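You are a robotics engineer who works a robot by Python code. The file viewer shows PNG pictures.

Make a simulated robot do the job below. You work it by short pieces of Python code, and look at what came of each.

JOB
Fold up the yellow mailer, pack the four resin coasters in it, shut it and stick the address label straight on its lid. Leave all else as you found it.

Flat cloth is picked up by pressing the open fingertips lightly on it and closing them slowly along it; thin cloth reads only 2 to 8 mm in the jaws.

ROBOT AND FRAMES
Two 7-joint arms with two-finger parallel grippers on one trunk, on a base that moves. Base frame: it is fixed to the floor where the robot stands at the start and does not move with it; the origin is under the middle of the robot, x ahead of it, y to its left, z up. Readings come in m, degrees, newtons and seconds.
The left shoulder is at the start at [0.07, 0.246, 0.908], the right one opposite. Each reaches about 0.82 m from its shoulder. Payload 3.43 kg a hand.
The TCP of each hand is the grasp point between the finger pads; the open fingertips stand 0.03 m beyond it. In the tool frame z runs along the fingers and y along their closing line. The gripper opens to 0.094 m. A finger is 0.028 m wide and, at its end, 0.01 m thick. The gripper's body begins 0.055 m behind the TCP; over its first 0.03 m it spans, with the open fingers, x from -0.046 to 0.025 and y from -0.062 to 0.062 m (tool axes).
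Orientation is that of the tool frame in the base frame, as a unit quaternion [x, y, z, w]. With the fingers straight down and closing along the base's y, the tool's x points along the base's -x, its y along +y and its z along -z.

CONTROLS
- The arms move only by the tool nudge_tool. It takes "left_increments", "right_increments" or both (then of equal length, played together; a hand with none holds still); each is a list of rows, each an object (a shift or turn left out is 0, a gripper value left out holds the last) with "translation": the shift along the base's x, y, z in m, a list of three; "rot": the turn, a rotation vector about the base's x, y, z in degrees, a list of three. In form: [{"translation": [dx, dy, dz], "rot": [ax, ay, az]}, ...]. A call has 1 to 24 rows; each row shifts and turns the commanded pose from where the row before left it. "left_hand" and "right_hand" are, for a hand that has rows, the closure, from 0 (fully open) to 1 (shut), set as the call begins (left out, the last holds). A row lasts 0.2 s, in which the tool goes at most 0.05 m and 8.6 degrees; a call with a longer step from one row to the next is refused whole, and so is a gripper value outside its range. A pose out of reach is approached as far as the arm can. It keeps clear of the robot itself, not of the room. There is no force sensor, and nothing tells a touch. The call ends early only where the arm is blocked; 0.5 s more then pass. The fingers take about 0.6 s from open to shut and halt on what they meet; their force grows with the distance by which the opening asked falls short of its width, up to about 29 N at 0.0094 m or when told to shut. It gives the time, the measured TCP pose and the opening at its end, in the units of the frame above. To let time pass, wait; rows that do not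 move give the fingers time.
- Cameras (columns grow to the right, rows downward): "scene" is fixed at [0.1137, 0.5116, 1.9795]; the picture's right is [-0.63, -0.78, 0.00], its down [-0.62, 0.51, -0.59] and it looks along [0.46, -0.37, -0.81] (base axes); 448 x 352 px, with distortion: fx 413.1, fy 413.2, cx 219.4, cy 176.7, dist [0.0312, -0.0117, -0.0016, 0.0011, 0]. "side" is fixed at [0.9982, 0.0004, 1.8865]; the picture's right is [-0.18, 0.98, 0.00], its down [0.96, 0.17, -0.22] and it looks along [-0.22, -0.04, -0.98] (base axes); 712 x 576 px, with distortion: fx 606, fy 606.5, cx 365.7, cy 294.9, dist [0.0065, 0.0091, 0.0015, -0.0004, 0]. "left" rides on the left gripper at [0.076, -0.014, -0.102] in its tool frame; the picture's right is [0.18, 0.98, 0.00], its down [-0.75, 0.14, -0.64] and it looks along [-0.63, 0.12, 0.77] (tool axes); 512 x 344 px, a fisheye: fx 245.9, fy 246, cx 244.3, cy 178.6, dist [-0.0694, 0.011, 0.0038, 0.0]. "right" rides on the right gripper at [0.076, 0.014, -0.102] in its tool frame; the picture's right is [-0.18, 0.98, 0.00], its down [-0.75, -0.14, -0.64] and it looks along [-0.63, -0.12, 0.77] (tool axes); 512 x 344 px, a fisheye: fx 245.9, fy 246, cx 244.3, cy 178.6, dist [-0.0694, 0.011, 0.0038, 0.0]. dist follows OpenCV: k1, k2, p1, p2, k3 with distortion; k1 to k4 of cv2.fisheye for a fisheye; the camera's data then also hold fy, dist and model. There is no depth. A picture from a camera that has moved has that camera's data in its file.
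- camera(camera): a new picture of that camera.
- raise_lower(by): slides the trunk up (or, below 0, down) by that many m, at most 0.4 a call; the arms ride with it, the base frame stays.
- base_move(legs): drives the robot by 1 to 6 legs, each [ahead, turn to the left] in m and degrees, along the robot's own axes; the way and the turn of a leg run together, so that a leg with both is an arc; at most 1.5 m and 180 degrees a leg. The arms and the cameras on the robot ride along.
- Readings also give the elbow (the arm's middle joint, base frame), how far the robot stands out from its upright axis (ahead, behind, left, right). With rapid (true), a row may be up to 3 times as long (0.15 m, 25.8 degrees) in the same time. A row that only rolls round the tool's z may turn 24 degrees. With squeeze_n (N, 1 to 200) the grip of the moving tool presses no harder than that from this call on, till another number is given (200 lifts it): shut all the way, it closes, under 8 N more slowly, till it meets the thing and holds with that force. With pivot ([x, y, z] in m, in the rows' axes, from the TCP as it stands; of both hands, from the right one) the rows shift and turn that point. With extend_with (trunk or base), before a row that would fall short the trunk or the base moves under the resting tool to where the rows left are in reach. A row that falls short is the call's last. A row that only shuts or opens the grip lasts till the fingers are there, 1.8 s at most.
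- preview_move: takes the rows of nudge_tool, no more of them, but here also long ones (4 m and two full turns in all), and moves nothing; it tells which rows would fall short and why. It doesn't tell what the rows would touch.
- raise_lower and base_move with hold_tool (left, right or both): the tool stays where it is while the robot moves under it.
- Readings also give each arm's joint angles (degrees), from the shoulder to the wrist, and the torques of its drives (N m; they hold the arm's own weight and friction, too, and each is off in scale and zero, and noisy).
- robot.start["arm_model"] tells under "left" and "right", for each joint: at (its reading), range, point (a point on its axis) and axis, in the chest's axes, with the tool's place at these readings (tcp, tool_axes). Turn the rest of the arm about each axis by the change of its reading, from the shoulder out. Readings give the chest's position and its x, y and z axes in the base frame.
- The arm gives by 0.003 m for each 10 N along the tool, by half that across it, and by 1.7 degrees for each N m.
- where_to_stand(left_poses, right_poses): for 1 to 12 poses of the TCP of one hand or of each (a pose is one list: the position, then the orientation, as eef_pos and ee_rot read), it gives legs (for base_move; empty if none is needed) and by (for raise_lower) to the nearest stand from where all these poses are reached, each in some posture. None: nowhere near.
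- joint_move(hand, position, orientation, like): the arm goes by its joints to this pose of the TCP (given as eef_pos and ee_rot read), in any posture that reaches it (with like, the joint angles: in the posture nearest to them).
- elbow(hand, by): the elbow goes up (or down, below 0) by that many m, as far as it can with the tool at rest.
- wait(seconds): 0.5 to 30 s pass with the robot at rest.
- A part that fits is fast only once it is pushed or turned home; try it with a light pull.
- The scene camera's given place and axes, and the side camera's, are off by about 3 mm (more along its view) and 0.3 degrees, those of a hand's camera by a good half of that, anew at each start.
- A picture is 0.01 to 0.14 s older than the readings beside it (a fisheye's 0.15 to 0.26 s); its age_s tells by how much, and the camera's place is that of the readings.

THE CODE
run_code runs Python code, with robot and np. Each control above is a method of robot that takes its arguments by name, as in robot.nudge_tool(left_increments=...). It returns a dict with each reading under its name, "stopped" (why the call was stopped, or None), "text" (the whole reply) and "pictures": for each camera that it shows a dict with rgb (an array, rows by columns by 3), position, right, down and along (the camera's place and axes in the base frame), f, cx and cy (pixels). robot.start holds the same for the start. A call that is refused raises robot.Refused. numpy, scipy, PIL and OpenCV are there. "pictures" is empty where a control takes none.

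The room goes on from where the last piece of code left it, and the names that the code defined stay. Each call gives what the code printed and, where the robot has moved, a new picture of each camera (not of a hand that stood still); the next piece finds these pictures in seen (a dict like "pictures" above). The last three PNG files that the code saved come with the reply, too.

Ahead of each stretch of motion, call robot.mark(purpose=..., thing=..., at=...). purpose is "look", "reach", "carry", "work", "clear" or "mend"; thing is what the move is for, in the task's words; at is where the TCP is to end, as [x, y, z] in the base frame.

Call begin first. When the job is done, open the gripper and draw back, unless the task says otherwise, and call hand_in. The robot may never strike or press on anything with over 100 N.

Request:
begin()

```text
The code runs in /workdir/runs/start0.
t: 0.0
left_eef_pos: [0.5774, 0.1822, 1.0682]
left_ee_rot: [0.0, 1.0, 0.0, 0.001]
left_opening: 0.0942
left_joint angles: [139.8, -2.0, 14.9, 28.9, 49.0, -144.9, 67.3]
left_joint torques: [17.09, 2.66, -0.94, -3.28, 0.34, -0.05, 0.09]
left_elbow: [0.2779, 0.2289, 1.1087]
right_eef_pos: [0.5109, -0.3097, 1.0566]
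right_ee_rot: [0.0, 1.0, 0.0, 0.0]
right_opening: 0.0939
right_joint angles: [162.5, 5.8, -3.1, 64.8, 36.5, -120.3, 35.8]
right_joint torques: [12.0, -2.8, -0.27, -7.77, -0.17, -0.34, 0.13]
right_elbow: [0.185, -0.2792, 1.1736]
trunk travel left (down, up): [-0.488, 0.352]
robot x, y, heading: [0.0019, -0.0012, 0.1]
stands out: [0.633, 0.272, 0.309, 0.372]
chest position: [-0.0004, -0.0011, 0.908]
chest axes: [[1.0, 0.0, -0.0002], [0.0, 1.0, 0.0], [0.0002, 0.0, 1.0]]
at 0 s; pictures: scene, right, left, side
```

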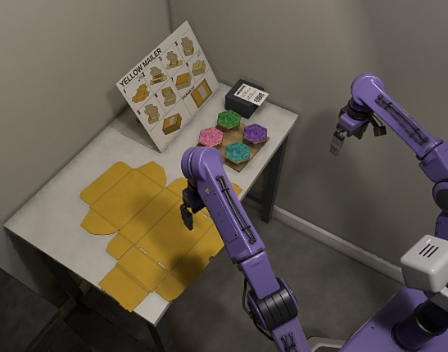

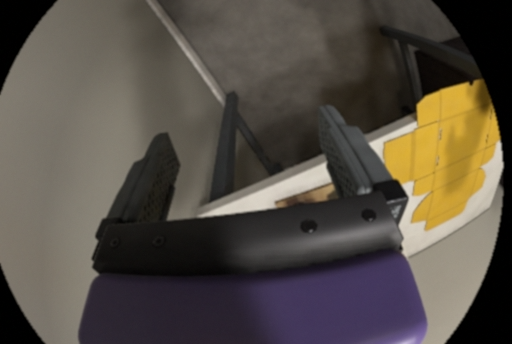

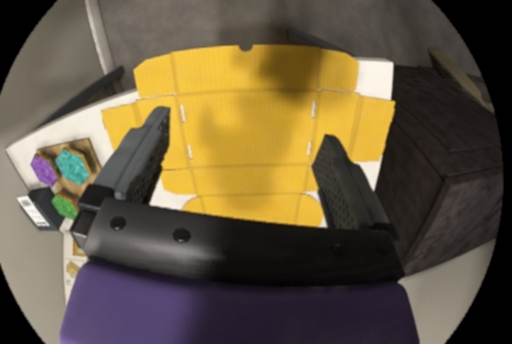

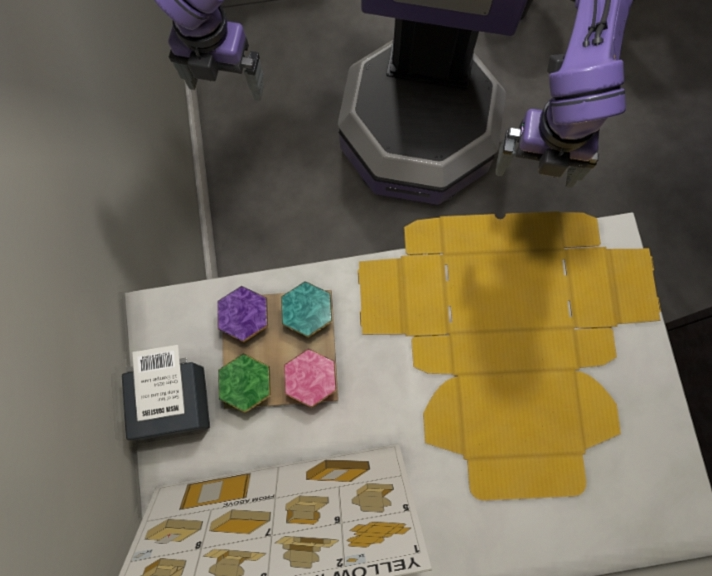

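```python
from PIL import Image
import cv2, json, time
print(robot.start.keys())
print(robot.start['arm_model'])
P=robot.start['pictures']
for k,v in P.items(): print(k,{a:(b if a!='rgb' else b.shape) for a,b in v.items()})
def crop(img,box,s,name,rot=0):
    im=Image.fromarray(img).crop(box); im=im.resize((int(im.width*s),int(im.height*s)),Image.LANCZOS)
    if rot: im=im.rotate(rot,expand=True)
    im.save(name)
crop(P['side']['rgb'],(110,430,440,576),4,'a.png',180)
crop(P['scene']['rgb'],(105,10,285,180),6,'b.png')
crop(P['side']['rgb'],(340,190,680,520),3.5,'c.png')
```

```text
dict_keys(['stopped', 'text', 't', 'left_eef_pos', 'left_ee_rot', 'left_opening', 'left_joint angles', 'left_joint torques', 'left_elbow', 'right_eef_pos', 'right_ee_rot', 'right_opening', 'right_joint angles', 'right_joint torques', 'right_elbow', 'trunk travel left (down, up)', 'robot x, y, heading', 'stands out', 'chest position', 'chest axes', 'pictures', 'arm_model'])
{'left': {'at': [139.77, -2.05, 14.94, 28.86, 49.02, -144.89, 67.3], 'range': [[-66.0, 170.0], [-23.0, 147.0], [-147.0, 147.0], [2.0, 144.0], [-164.0, 164.0], [-164.0, 164.0], [-172.0, 172.0]], 'point': [[0.0699, 0.1771, 0.0001], [0.0699, 0.2463, 0.0001], [0.1259, 0.2432, 0.0664], [0.2784, 0.2283, 0.2023], [0.3669, 0.2179, 0.2686], [0.5758, 0.1825, 0.3513], [0.5758, 0.1825, 0.2963]], 'axis': [[0.0, -1.0, 0.0], [-0.7636, 0.0, 0.6457], [-0.6453, 0.0357, -0.7631], [0.2192, 0.9656, -0.1401], [-0.9184, 0.1556, -0.3639], [-0.7992, -0.3342, 0.4996], [-0.0007, -0.0001, 1.0]], 'slides': [False, False, False, False, False, False, False], 'tcp': [0.5759, 0.1825, 0.1613], 'tool_axes': [[-1.0, -0.0001, -0.0007], [-0.0001, 1.0, 0.0001], [0.0007, 0.0001, -1.0]]}, 'right': {'at': [162.54, 5.79, -3.09, 64.77, 36.48, -120.34, 35.8], 'range':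 [[-66.0, 170.0], [-23.0, 147.0], [-147.0, 147.0], [2.0, 144.0], [-164.0, 164.0], [-164.0, 164.0], [-172.0, 172.0]], 'point': [[0.0699, -0.177, 0.0001], [0.0699, -0.2462, 0.0001], [0.0958, -0.255, 0.0825], [0.1844, -0.277, 0.2659], [0.2861, -0.2888, 0.309], [0.5107, -0.3097, 0.3383], [0.5107, -0.3097, 0.2833]], 'axis': [[0.0, -1.0, 0.0], [0.954, 0.0, -0.2999], [0.2983, -0.1008, 0.9491], [0.0816, 0.9935, 0.0799], [0.9874, -0.0915, 0.129], [0.5068, -0.7023, -0.4999], [0.0004, -0.0001, -1.0]], 'slides': [False, False, False, False, False, False, False], 'tcp': [0.5108, -0.3097, 0.1483], 'tool_axes': [[-1.0, 0.0, -0.0004], [0.0, 1.0, -0.0001], [0.0004, -0.0001, -1.0]]}}
scene {'position': array([0.1137, 0.5116, 1.9795]), 'right': array([-0.6315, -0.7754,  0.    ]), 'down': array([-0.6245,  0.5086, -0.5927]), 'along': array([ 0.4596, -0.3743, -0.8054]), 'f': 413.1, 'cx': 219.4, 'cy': 176.7, 'fy': 413.2, 'dist': array([ 0.0312, -0.0117, -0.0016,  0.0011,  0.    ]), 'model': 'radial', 'age_s': 0.087, 'rgb': (352, 448, 3)}
right {'position': array([ 0.4342, -0.2954,  1.1595]), 'right': array([ 1.841e-01,  9.829e-01, -2.000e-04]), 'down': array([ 0.7534, -0.1411,  0.6422]), 'along': array([ 0.6313, -0.1184, -0.7665]), 'f': 245.9, 'cx': 244.3, 'cy': 178.6, 'fy': 246.0, 'dist': array([-0.0694,  0.011 ,  0.0038,  0.    ]), 'model': 'fisheye', 'age_s': 0.254, 'rgb': (344, 512, 3)}
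left {'position': array([0.4999, 0.1684, 1.1722]), 'right': array([-1.833e-01,  9.831e-01,  5.000e-04]), 'down': array([0.7535, 0.1401, 0.6423]), 'along': array([ 0.6314,  0.1181, -0.7664]), 'f': 245.9, 'cx': 244.3, 'cy': 178.6, 'fy': 246.0, 'dist': array([-0.0694,  0.011 ,  0.0038,  0.    ]), 'model': 'fisheye', 'age_s': 0.171, 'rgb': (344, 512, 3)}
side {'position': array([9.9820e-01, 4.0000e-04, 1.8865e+00]), 'right': array([-0.1755,  0.9845,  0.    ]), 'down': array([ 0.96  ,  0.1711, -0.2215]), 'along': array([-0.2181, -0.0389, -0.9752]), 'f': 606.0, 'cx': 365.7, 'cy': 294.9, 'fy': 606.5, 'dist': array([ 0.0065,  0.0091,  0.0015, -0.0004,  0.    ]), 'model': 'radial', 'age_s': 0.074, 'rgb': (576, 712, 3)}
at 0 s; pictures: a.png, b.png, c.png
```

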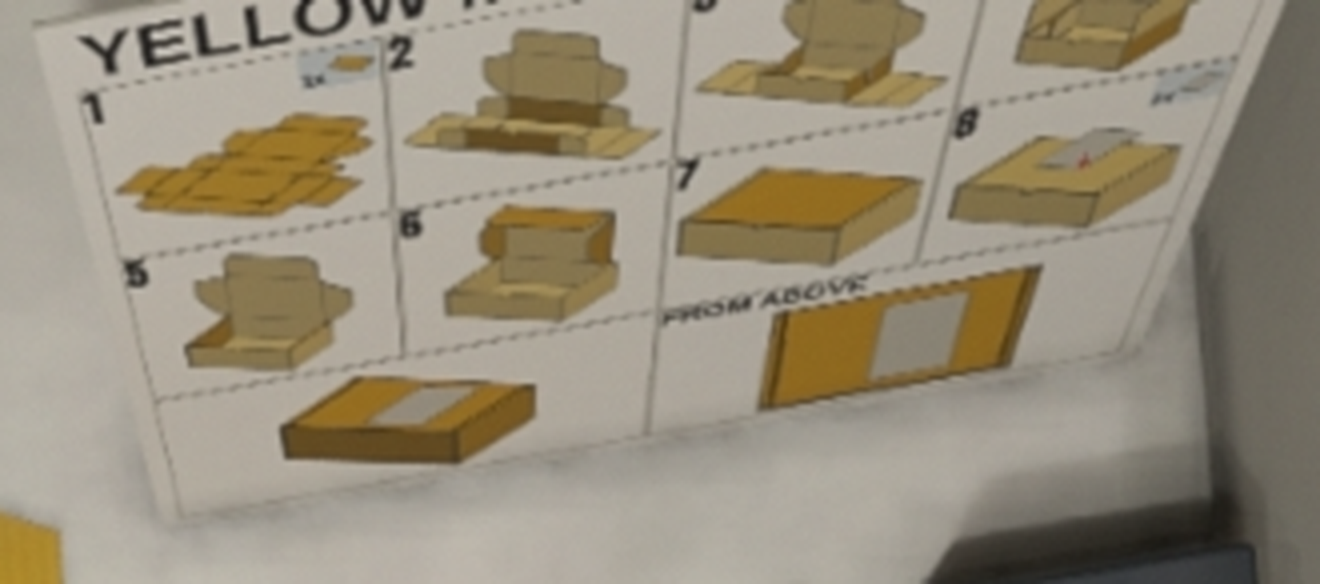

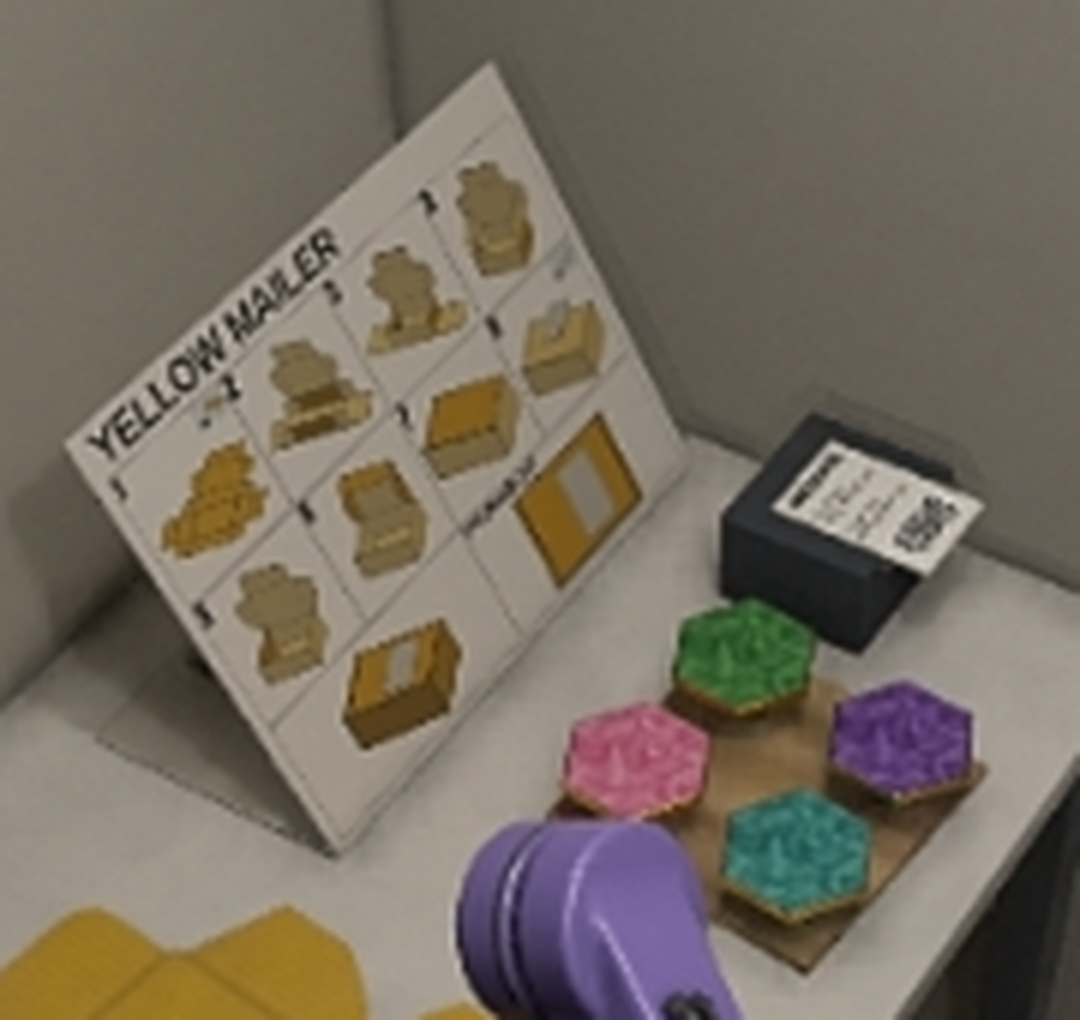

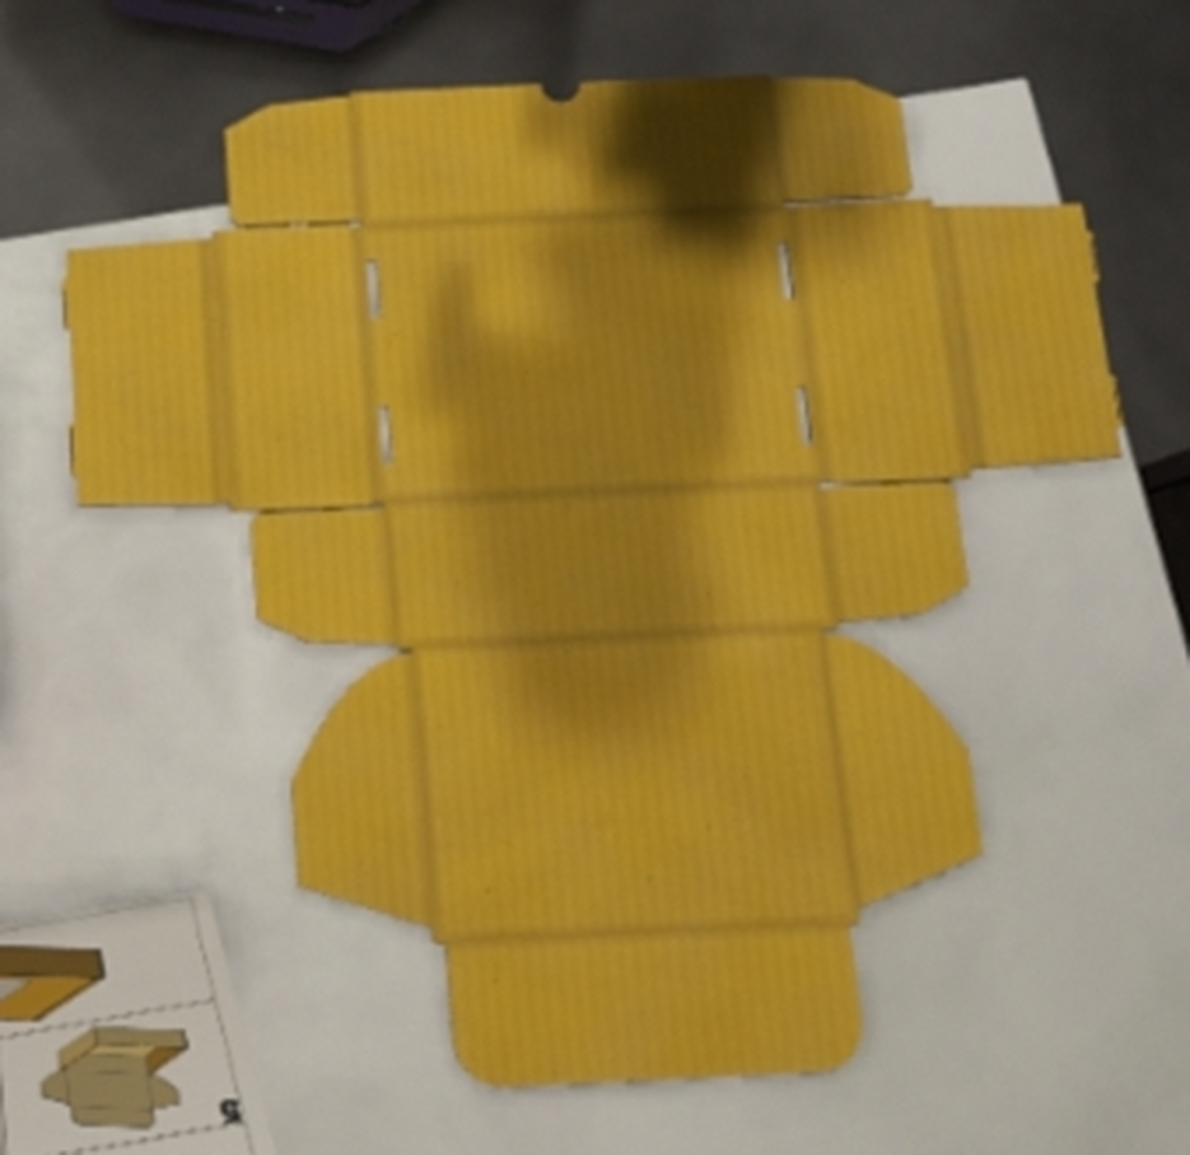

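```python
from scipy.spatial.transform import Rotation as Rot
def K(c): return np.array([[c['f'],0,c['cx']],[0,c['fy'],c['cy']],[0,0,1.]])
def Rm(c): return np.array([c['right'],c['down'],c['along']])
def proj(c,X):
    X=np.atleast_2d(np.array(X,float)); Y=(X-c['position'])@Rm(c).T
    if c['model']=='fisheye':
        r=np.hypot(Y[:,0],Y[:,1]); th=np.arctan2(r,Y[:,2]); d=c['dist']
        td=th*(1+d[0]*th**2+d[1]*th**4+d[2]*th**6+d[3]*th**8)
        s=td/np.maximum(r,1e-9)
        return np.c_[c['f']*Y[:,0]*s+c['cx'],c['fy']*Y[:,1]*s+c['cy']]
    x=Y[:,0]/Y[:,2]; y=Y[:,1]/Y[:,2]; k1,k2,p1,p2,k3=c['dist']; r2=x*x+y*y
    f=1+k1*r2+k2*r2**2+k3*r2**3
    return np.c_[c['f']*(x*f+2*p1*x*y+p2*(r2+2*x*x))+c['cx'],c['fy']*(y*f+p1*(r2+2*y*y)+2*p2*x*y)+c['cy']]
def ray(c,uv):
    if c['model']=='fisheye':
        x=(uv[0]-c['cx'])/c['f']; y=(uv[1]-c['cy'])/c['fy']; td=np.hypot(x,y); th=td; d=c['dist']
        for i in range(30): th=td/(1+d[0]*th**2+d[1]*th**4+d[2]*th**6+d[3]*th**8)
        v=np.array([x/max(td,1e-9)*np.sin(th),y/max(td,1e-9)*np.sin(th),np.cos(th)])
    else:
        p=cv2.undistortPoints(np.array([[uv]],float),K(c),c['dist'])[0,0]; v=np.array([p[0],p[1],1])
    v=v@Rm(c); return v/np.linalg.norm(v)
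def onz(c,uv,z):
    d=ray(c,uv); return c['position']+d*(z-c['position'][2])/d[2]
def tri(*obs):
    A=np.zeros((3,3)); b=np.zeros(3)
    for c,uv in obs:
        d=ray(c,uv); M=np.eye(3)-np.outer(d,d); A+=M; b+=M@c['position']
    X=np.linalg.solve(A,b)
    return X.round(4),[np.round(proj(c,X)[0]-uv,1) for c,uv in obs]
def avg(name,n=6):
    ims=[]
    for i in range(n):
        c=robot.camera(camera=name)['pictures'][name]; ims.append(c['rgb'].astype(float))
    c=dict(c); c['rgb']=np.mean(ims,0).round().astype(np.uint8); return c
def ortho(c,z,x0,x1,y0,y1,res=0.0005,name=None,grid=0.05):
    # up = +x, left=+y
    xs=np.arange(x1,x0,-res); ys=np.arange(y1,y0,-res)
    XX,YY=np.meshgrid(xs,ys,indexing='ij')
    uv=proj(c,np.c_[XX.ravel(),YY.ravel(),np.full(XX.size,z)]).reshape(XX.shape+(2,)).astype(np.float32)
    im=cv2.remap(c['rgb'],uv[...,0],uv[...,1],cv2.INTER_CUBIC)
    if grid:
        for x in np.arange(np.ceil(x0/grid)*grid,x1,grid):
            r=int(round((x1-x)/res)); cv2.line(im,(0,r),(12,r),(255,0,0),1); cv2.putText(im,'%.2f'%x,(14,r+4),0,0.4,(255,0,0),1)
            for y in np.arange(np.ceil(y0/grid)*grid,y1,grid):
                cv2.drawMarker(im,(int(round((y1-y)/res)),r),(255,0,0),cv2.MARKER_CROSS,5,1)
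        for y in np.arange(np.ceil(y0/grid)*grid,y1,grid):
            cc=int(round((y1-y)/res)); cv2.putText(im,'%.2f'%y,(cc-14,12),0,0.4,(255,0,0),1)
    if name: Image.fromarray(im).save(name)
    return im
S0=avg('side'); C0=avg('scene'); L0=avg('left',3); R0=avg('right',3)
crop(C0['rgb'],(60,140,260,330),6,'a.png')
crop(L0['rgb'],(90,30,420,240),4,'b.png')
crop(S0['rgb'],(110,260,360,460),5,'c.png')
```

```text
at 0 s; pictures: a.png, b.png, c.png
```

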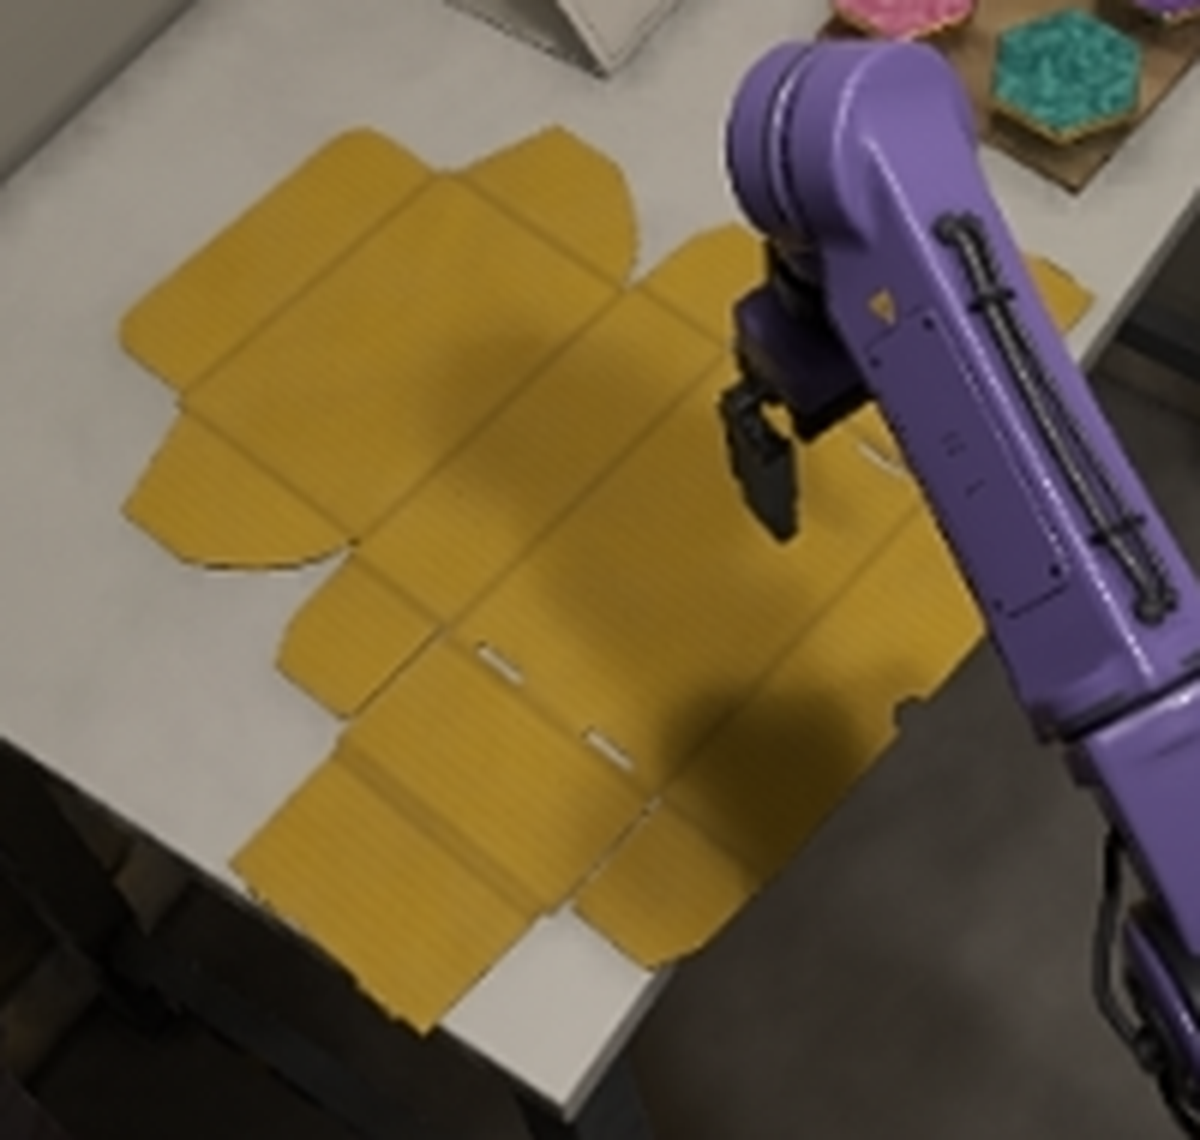

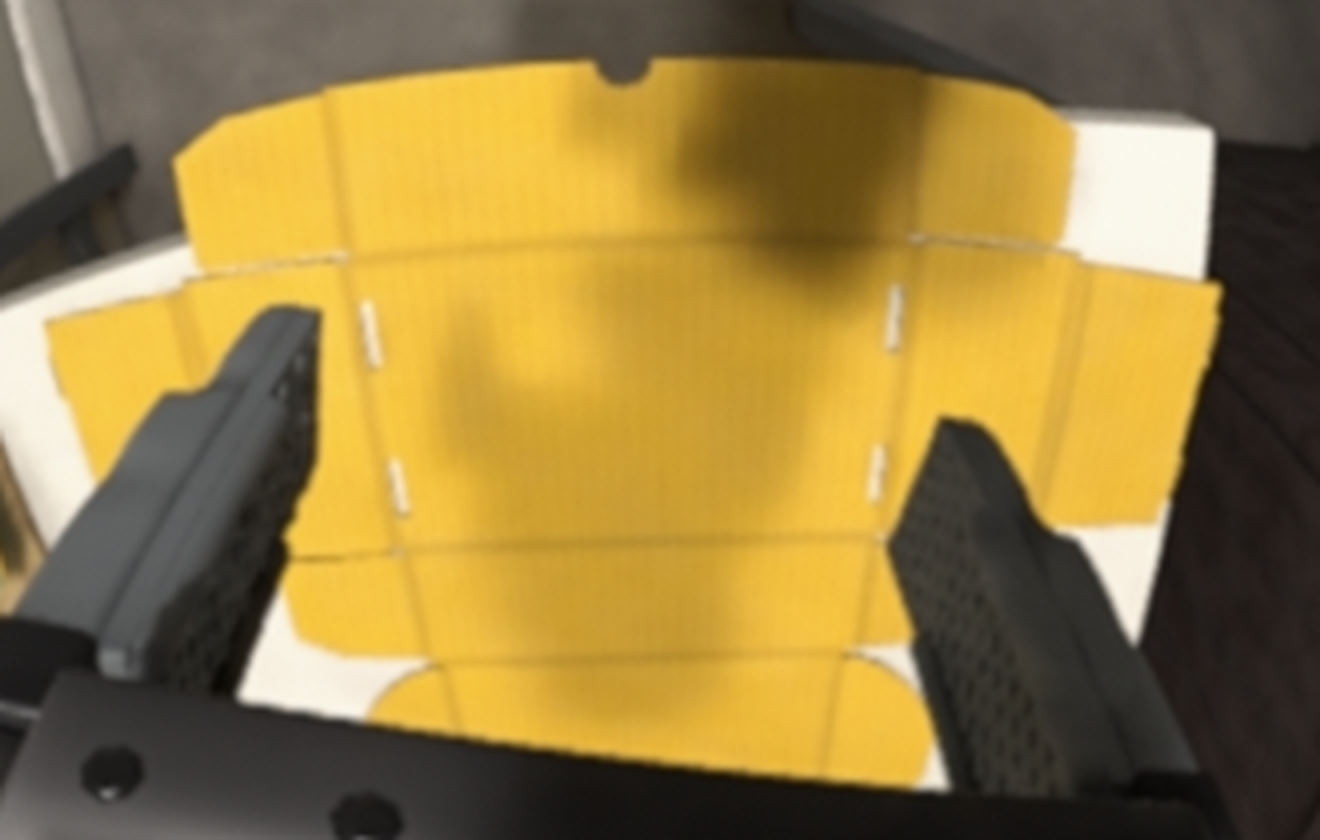

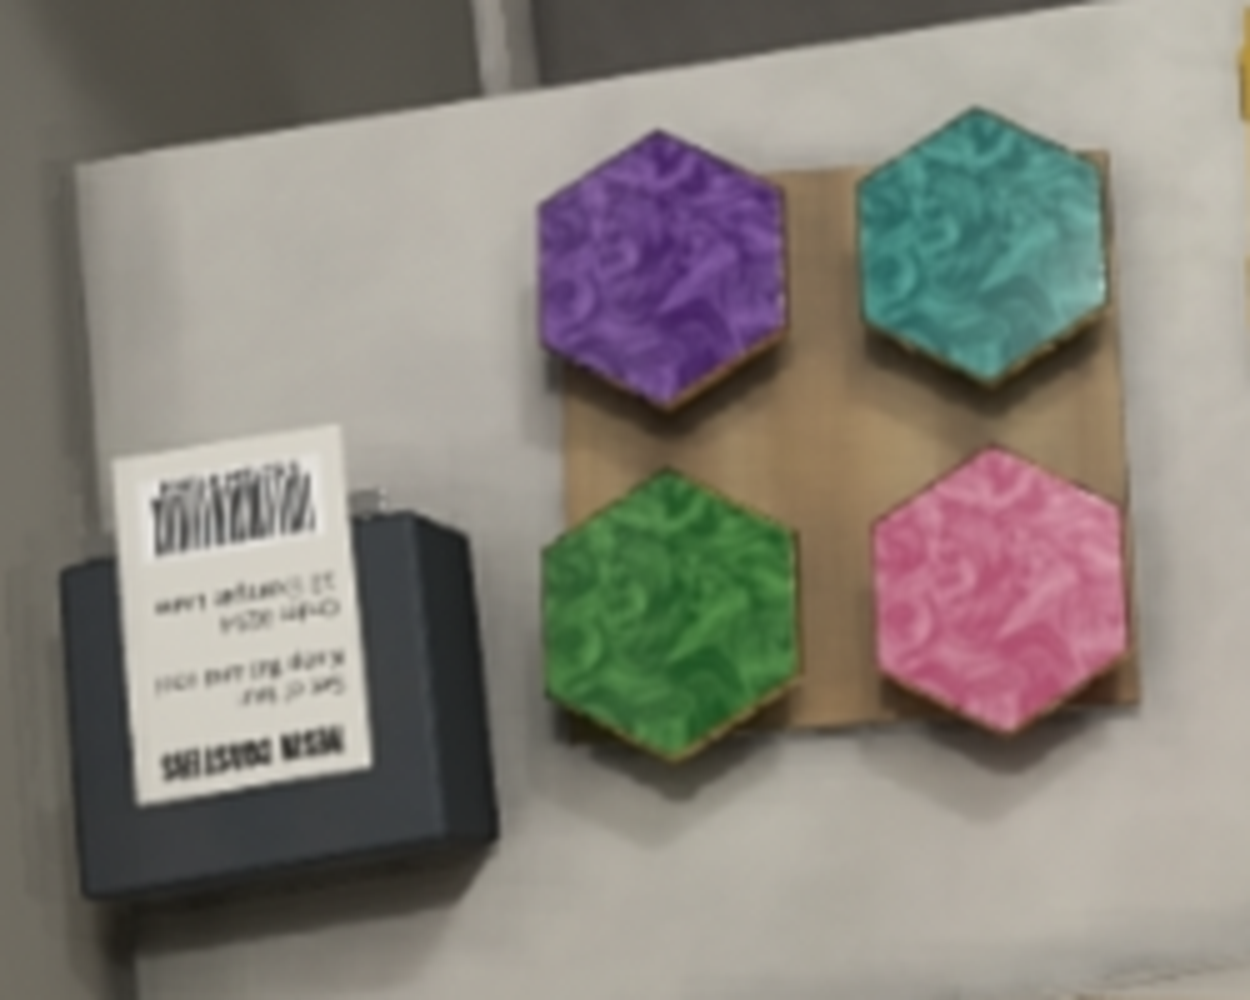

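```python
def up(p,o,s): return np.array([o[0]+(p[0]+.5)/s-.5,o[1]+(p[1]+.5)/s-.5])
s=lambda *p:(S0,up(p,(340,190),3.5)); c_=lambda *p:(C0,up(p,(60,140),6)); l=lambda *p:(L0,up(p,(90,30),4))
print(tri(s(786,270),c_(608,750),l(895,318)))
print(tri(s(804,415),c_(499,664),l(877,474)))
print(tri(s(373,289),l(371,334)))
print(tri(s(385,434),l(399,487)))
print(tri(s(1026,79),c_(568,1115),l(1213,128)))
print(tri(s(982,853),c_(122,512)))
print(tri(s(299,886),c_(557,126)))
print(tri(s(1081,204),c_(425,1035),l(1221,286)))
print(tri(s(68,251),c_(1093,298),l(47,323)))
s2=lambda *p:(S0,up(p,(110,260),5)); c2=lambda *p:(C0,up(p,(105,10),6))
print('label',tri(s2(112,459),c2(984,505)),tri(s2(340,425),c2(925,575)),tri(s2(372,767),c2(773,507)),tri(s2(138,805),c2(832,442)))
print('coasters',tri(s2(975,107),c2(868,874)),tri(s2(657,130),c2(972,763)),tri(s2(1108,152),c2(806,968)))
```

```text
(array([0.6378, 0.3124, 0.7996]), [array([0.8, 0.3]), array([0.9, 0.5]), array([-0.5,  1.3])])
(array([0.7145, 0.3295, 0.7995]), [array([0.7, 0.3]), array([0.6, 0.4]), array([-0.4,  0.7])])
(array([0.6855, 0.0963, 0.7969]), [array([-0.3, -0.1]), array([0.3, 0.1])])
(array([0.7622, 0.1139, 0.7978]), [array([-0.2, -0.1]), array([0.2, 0.1])])
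(array([0.503 , 0.4311, 0.7944]), [array([ 0.9, -1. ]), array([-0.1,  0.2]), array([-1.3,  0.5])])
(array([0.9211, 0.4383, 0.8007]), [array([0.5, 0.4]), array([ 0.3, -0. ])])
(array([0.9971, 0.106 , 0.7999]), [array([0.5, 0.4]), array([ 0.3, -0. ])])
(array([0.5728, 0.4627, 0.8025]), [array([ 1.1, -0.7]), array([0.4, 0.4]), array([-1.1,  0.9])])
(array([ 0.6943, -0.0656,  0.7992]), [array([0.4, 0.2]), array([ 1., -0.]), array([0.8, 0.9])])
label (array([ 0.9363, -0.4079,  0.8706]), [array([0.9, 0.7]), array([ 0.4, -0.2])]) (array([ 0.9122, -0.3348,  0.8712]), [array([1.1, 0.9]), array([ 0.6, -0.2])]) (array([ 1.0194, -0.2975,  0.8734]), [array([0.5, 0.4]), array([ 0.2, -0.1])]) (array([ 1.0446, -0.3704,  0.8707]), [array([0.6, 0.4]), array([ 0.3, -0.1])])
coasters (array([ 0.7616, -0.1509,  0.8553]), [array([-0.1, -0.1]), array([-0.1,  0. ])]) (array([ 0.7886, -0.2595,  0.852 ]), [array([-0.1, -0.1]), array([-0.,  0.])]) (array([ 0.7591, -0.1054,  0.8054]), [array([0.5, 0.5]), array([ 0.4, -0.1])])
at 0 s; pictures: none, as the robot has not moved
```

```python
ortho(S0,0.798,0.45,1.2,-0.5,0.55,0.0008,'a.png')
ortho(L0,0.798,0.5,0.95,-0.1,0.52,0.0005,'b.png')
```

```text
at 0 s; pictures: a.png, b.png
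```

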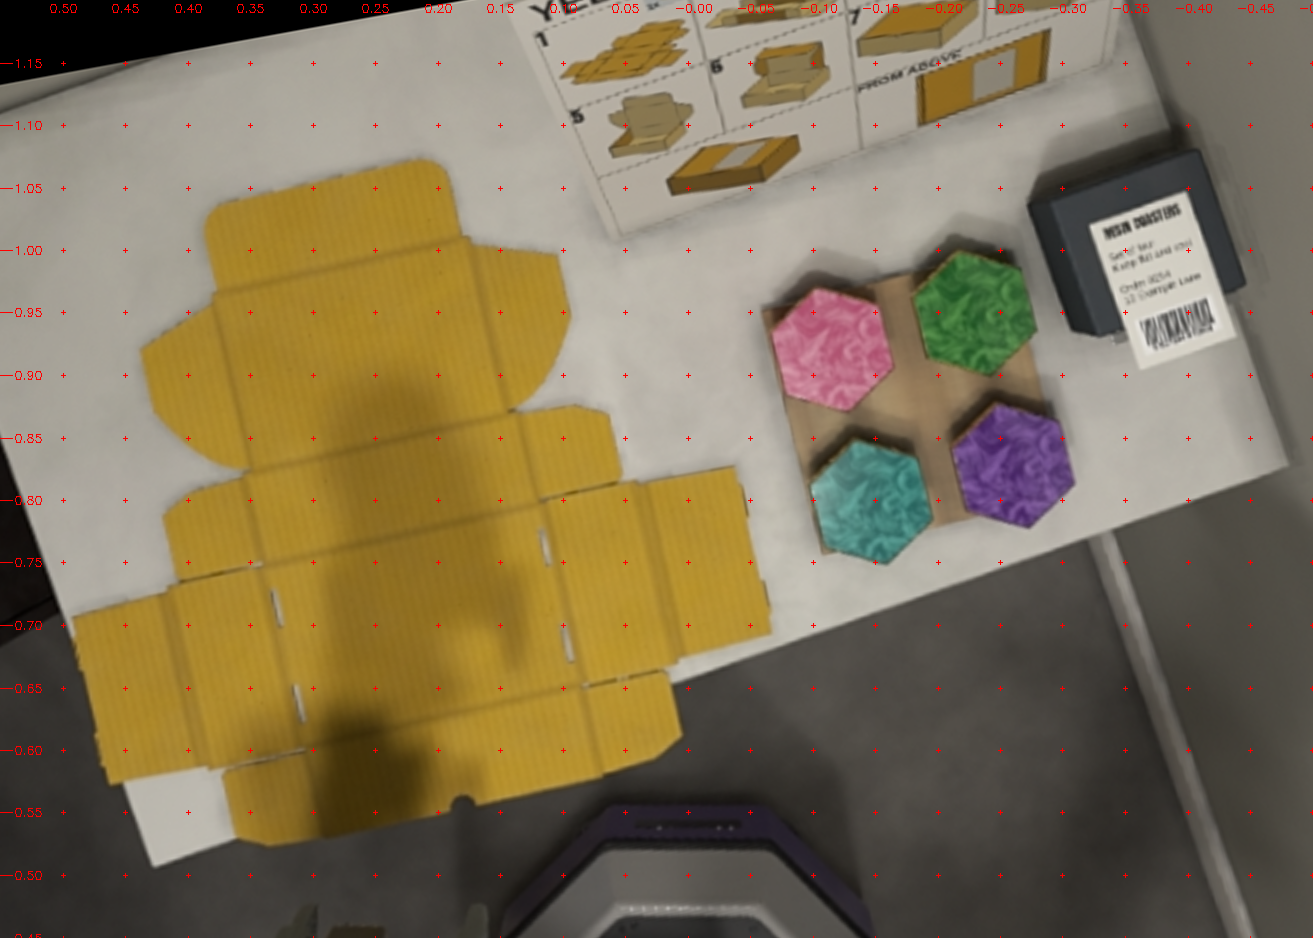

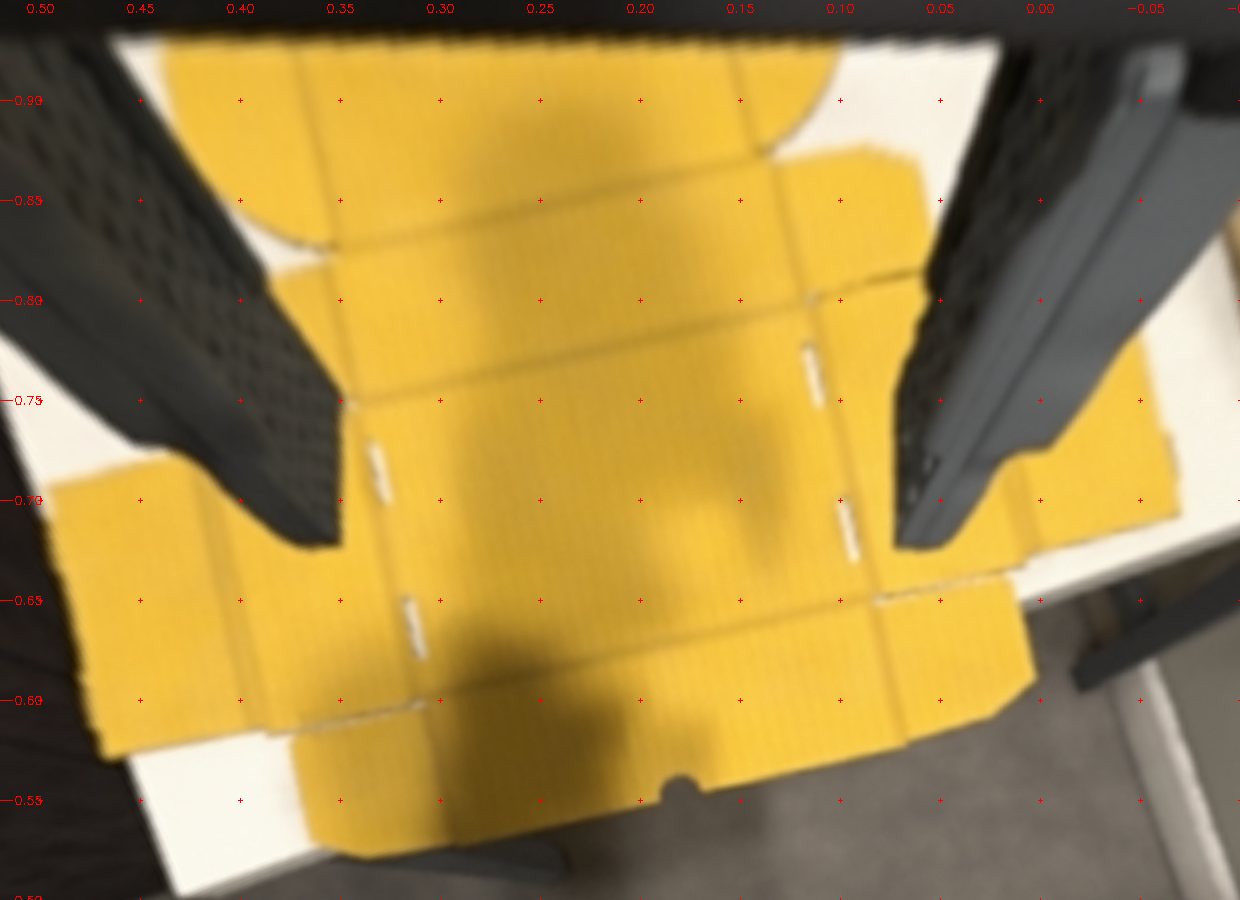

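```python
ZT=0.797
class Fr:
    def __init__(s,o,a):
        s.o=np.array(o,float); s.a=a; s.R=Rot.from_euler('z',a,degrees=True).as_matrix()
    def w(s,p): return np.array(p,float)@s.R.T+s.o
    def l(s,p): return (np.array(p,float)-s.o)@s.R
    def d(s,p): return np.array(p,float)@s.R.T
B=Fr([0.700,0.2125,ZT],12.65)
def orthoF(c,F,z,x0,x1,y0,y1,res=0.0005,name=None,grid=0.05):
    c=dict(c); c['position']=F.l(c['position'])
    for k in('right','down','along'): c[k]=c[k]@F.R
    return ortho(c,z,x0,x1,y0,y1,res,name,grid)
orthoF(S0,B,0.002,-0.2,0.4,-0.32,0.32,0.0005,'a.png')
orthoF(L0,B,0.002,-0.2,0.2,-0.32,0.32,0.0005,'b.png')
for p in [[0.503,0.4311,ZT],onz(S0,(125,293),ZT)]: print(B.l(p))
```

```text
[-0.14434576  0.25643569  0.        ]
[-2.62713837e-02 -7.04029228e-01 -1.11022302e-16]
at 0 s; pictures: a.png, b.png
```

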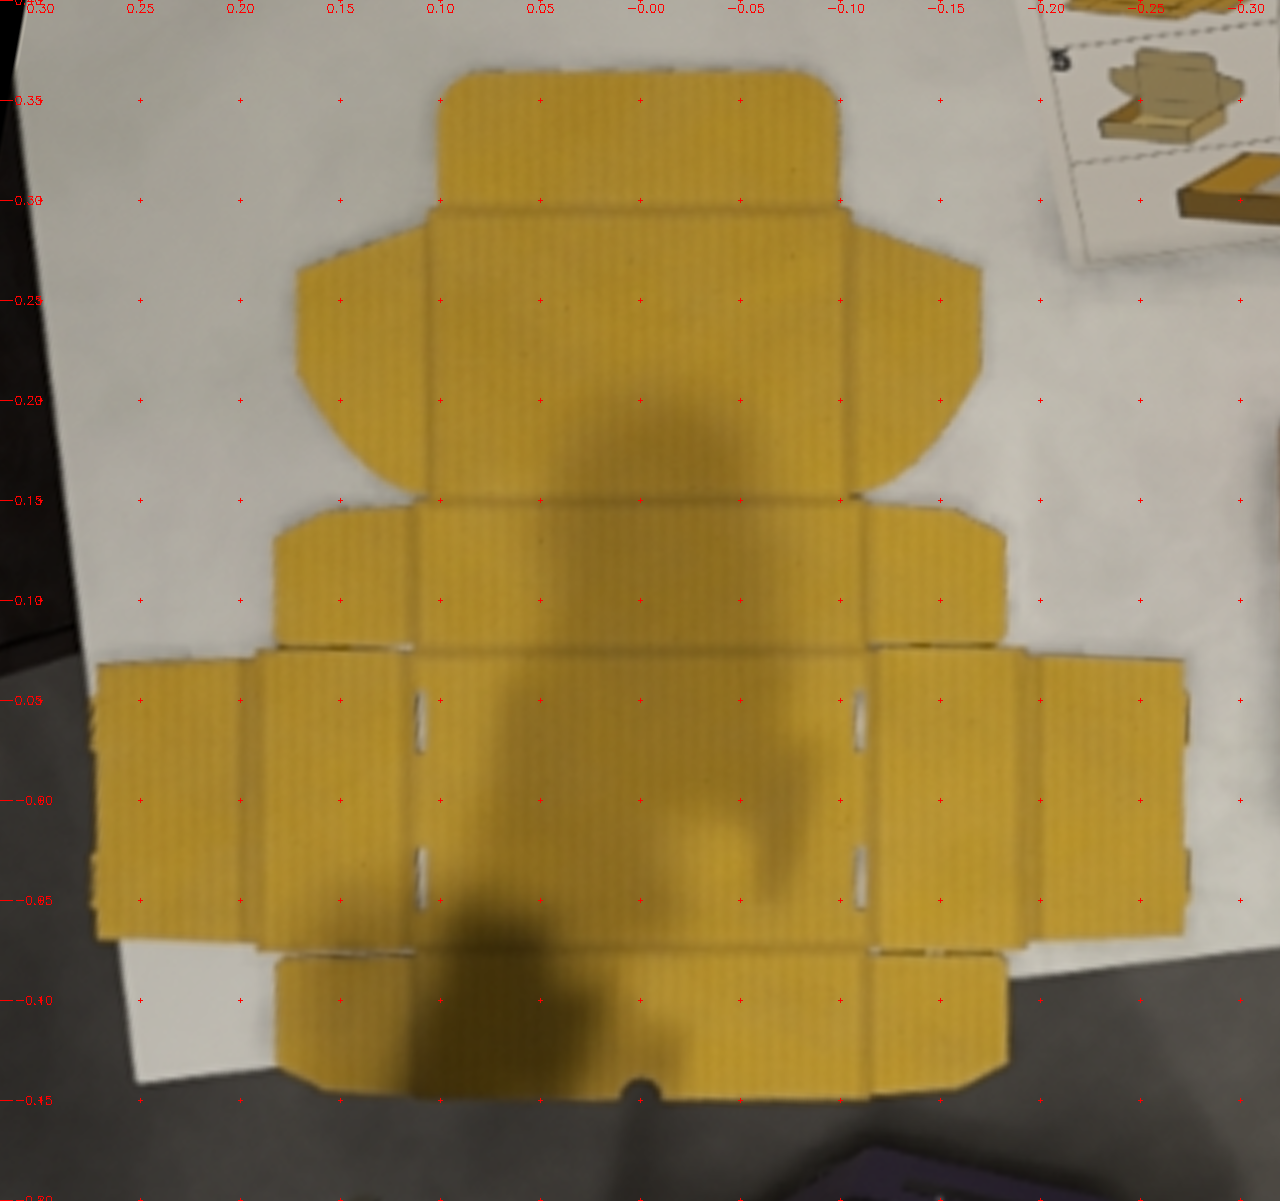

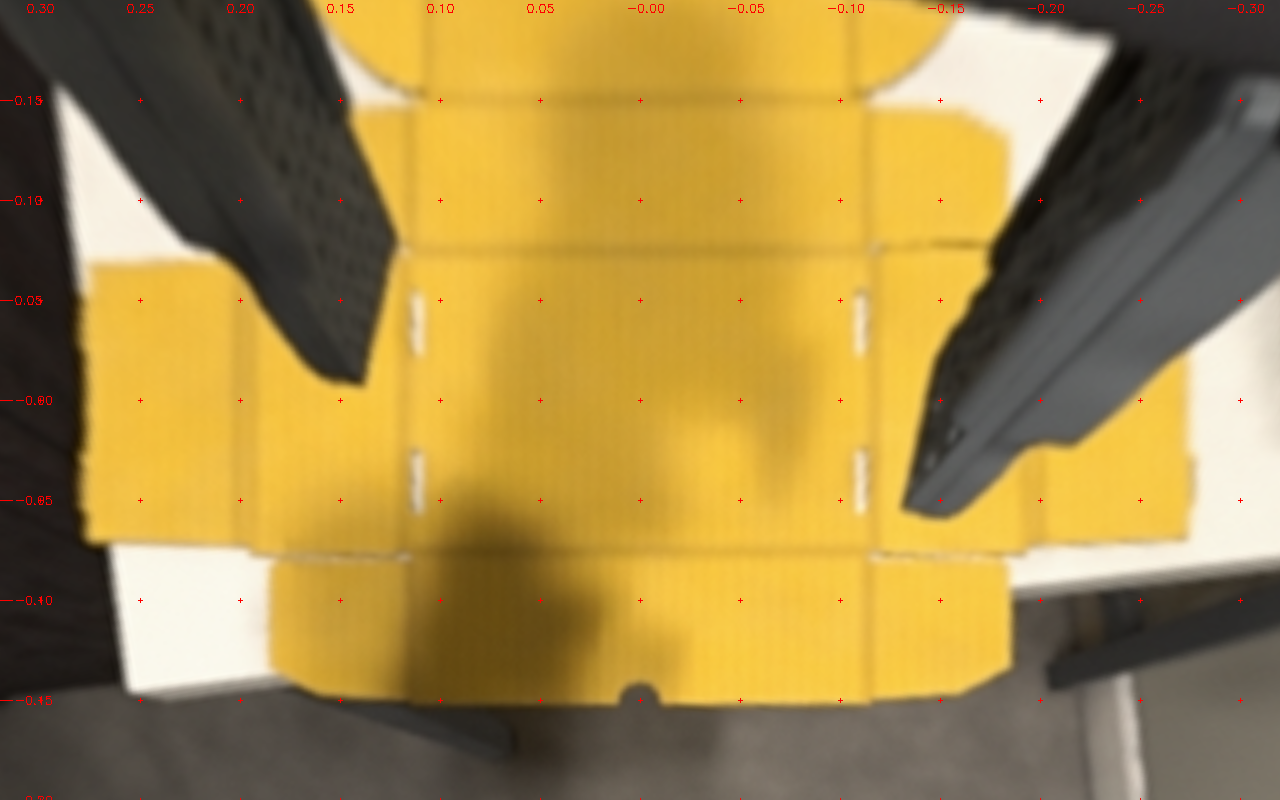

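```python
st=robot.start
def pose(r,h): return np.array(r[h+'_eef_pos']),Rot.from_quat(r[h+'_ee_rot']).as_matrix()
def drawpts(im,c,pts,o,s,col=(255,0,0),closed=False):
    uv=(proj(c,pts)-np.array(o)+.5)*s-.5
    cv2.polylines(im,[np.round(uv).astype(np.int32)],closed,col,1,cv2.LINE_AA)
def boxedges(lo,hi):
    E=[]
    for ax in range(3):
        a,b=[i for i in range(3) if i!=ax]
        for va in(lo[a],hi[a]):
            for vb in(lo[b],hi[b]):
                p=np.zeros((6,3)); p[:,a]=va; p[:,b]=vb; p[:,ax]=np.linspace(lo[ax],hi[ax],6); E.append(p)
    return E
def big(c,box,s): return np.array(Image.fromarray(c['rgb']).crop(box).resize((int((box[2]-box[0])*s),int((box[3]-box[1])*s)),Image.LANCZOS))
def handE(op):
    return boxedges([-.014,op/2,-.055],[.014,op/2+.01,.03])+boxedges([-.014,-op/2-.01,-.055],[.014,-op/2,.03])+boxedges([-.046,-.062,-.085],[.025,.062,-.055])
p,R=pose(st,'right')
im=big(R0,(0,0,512,344),2.5)
for e in handE(.094): drawpts(im,R0,e@R.T+p,(0,0),2.5)
Image.fromarray(im).save('a.png')
im=big(C0,(290,50,448,200),7)
im2=im.copy()
for e in handE(.094): drawpts(im,C0,e@R.T+p,(290,50),7)
Image.fromarray(np.clip(im*1.6,0,255).astype(np.uint8)).save('b.png')
im=big(S0,(130,0,660,220),2.6)
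for h in('left','right'):
    p,R=pose(st,h)
    for e in handE(.094): drawpts(im,S0,e@R.T+p,(130,0),2.6)
Image.fromarray(np.clip(im*1.6,0,255).astype(np.uint8)).save('c.png')
```

```text
at 0 s; pictures: a.png, b.png, c.png
```

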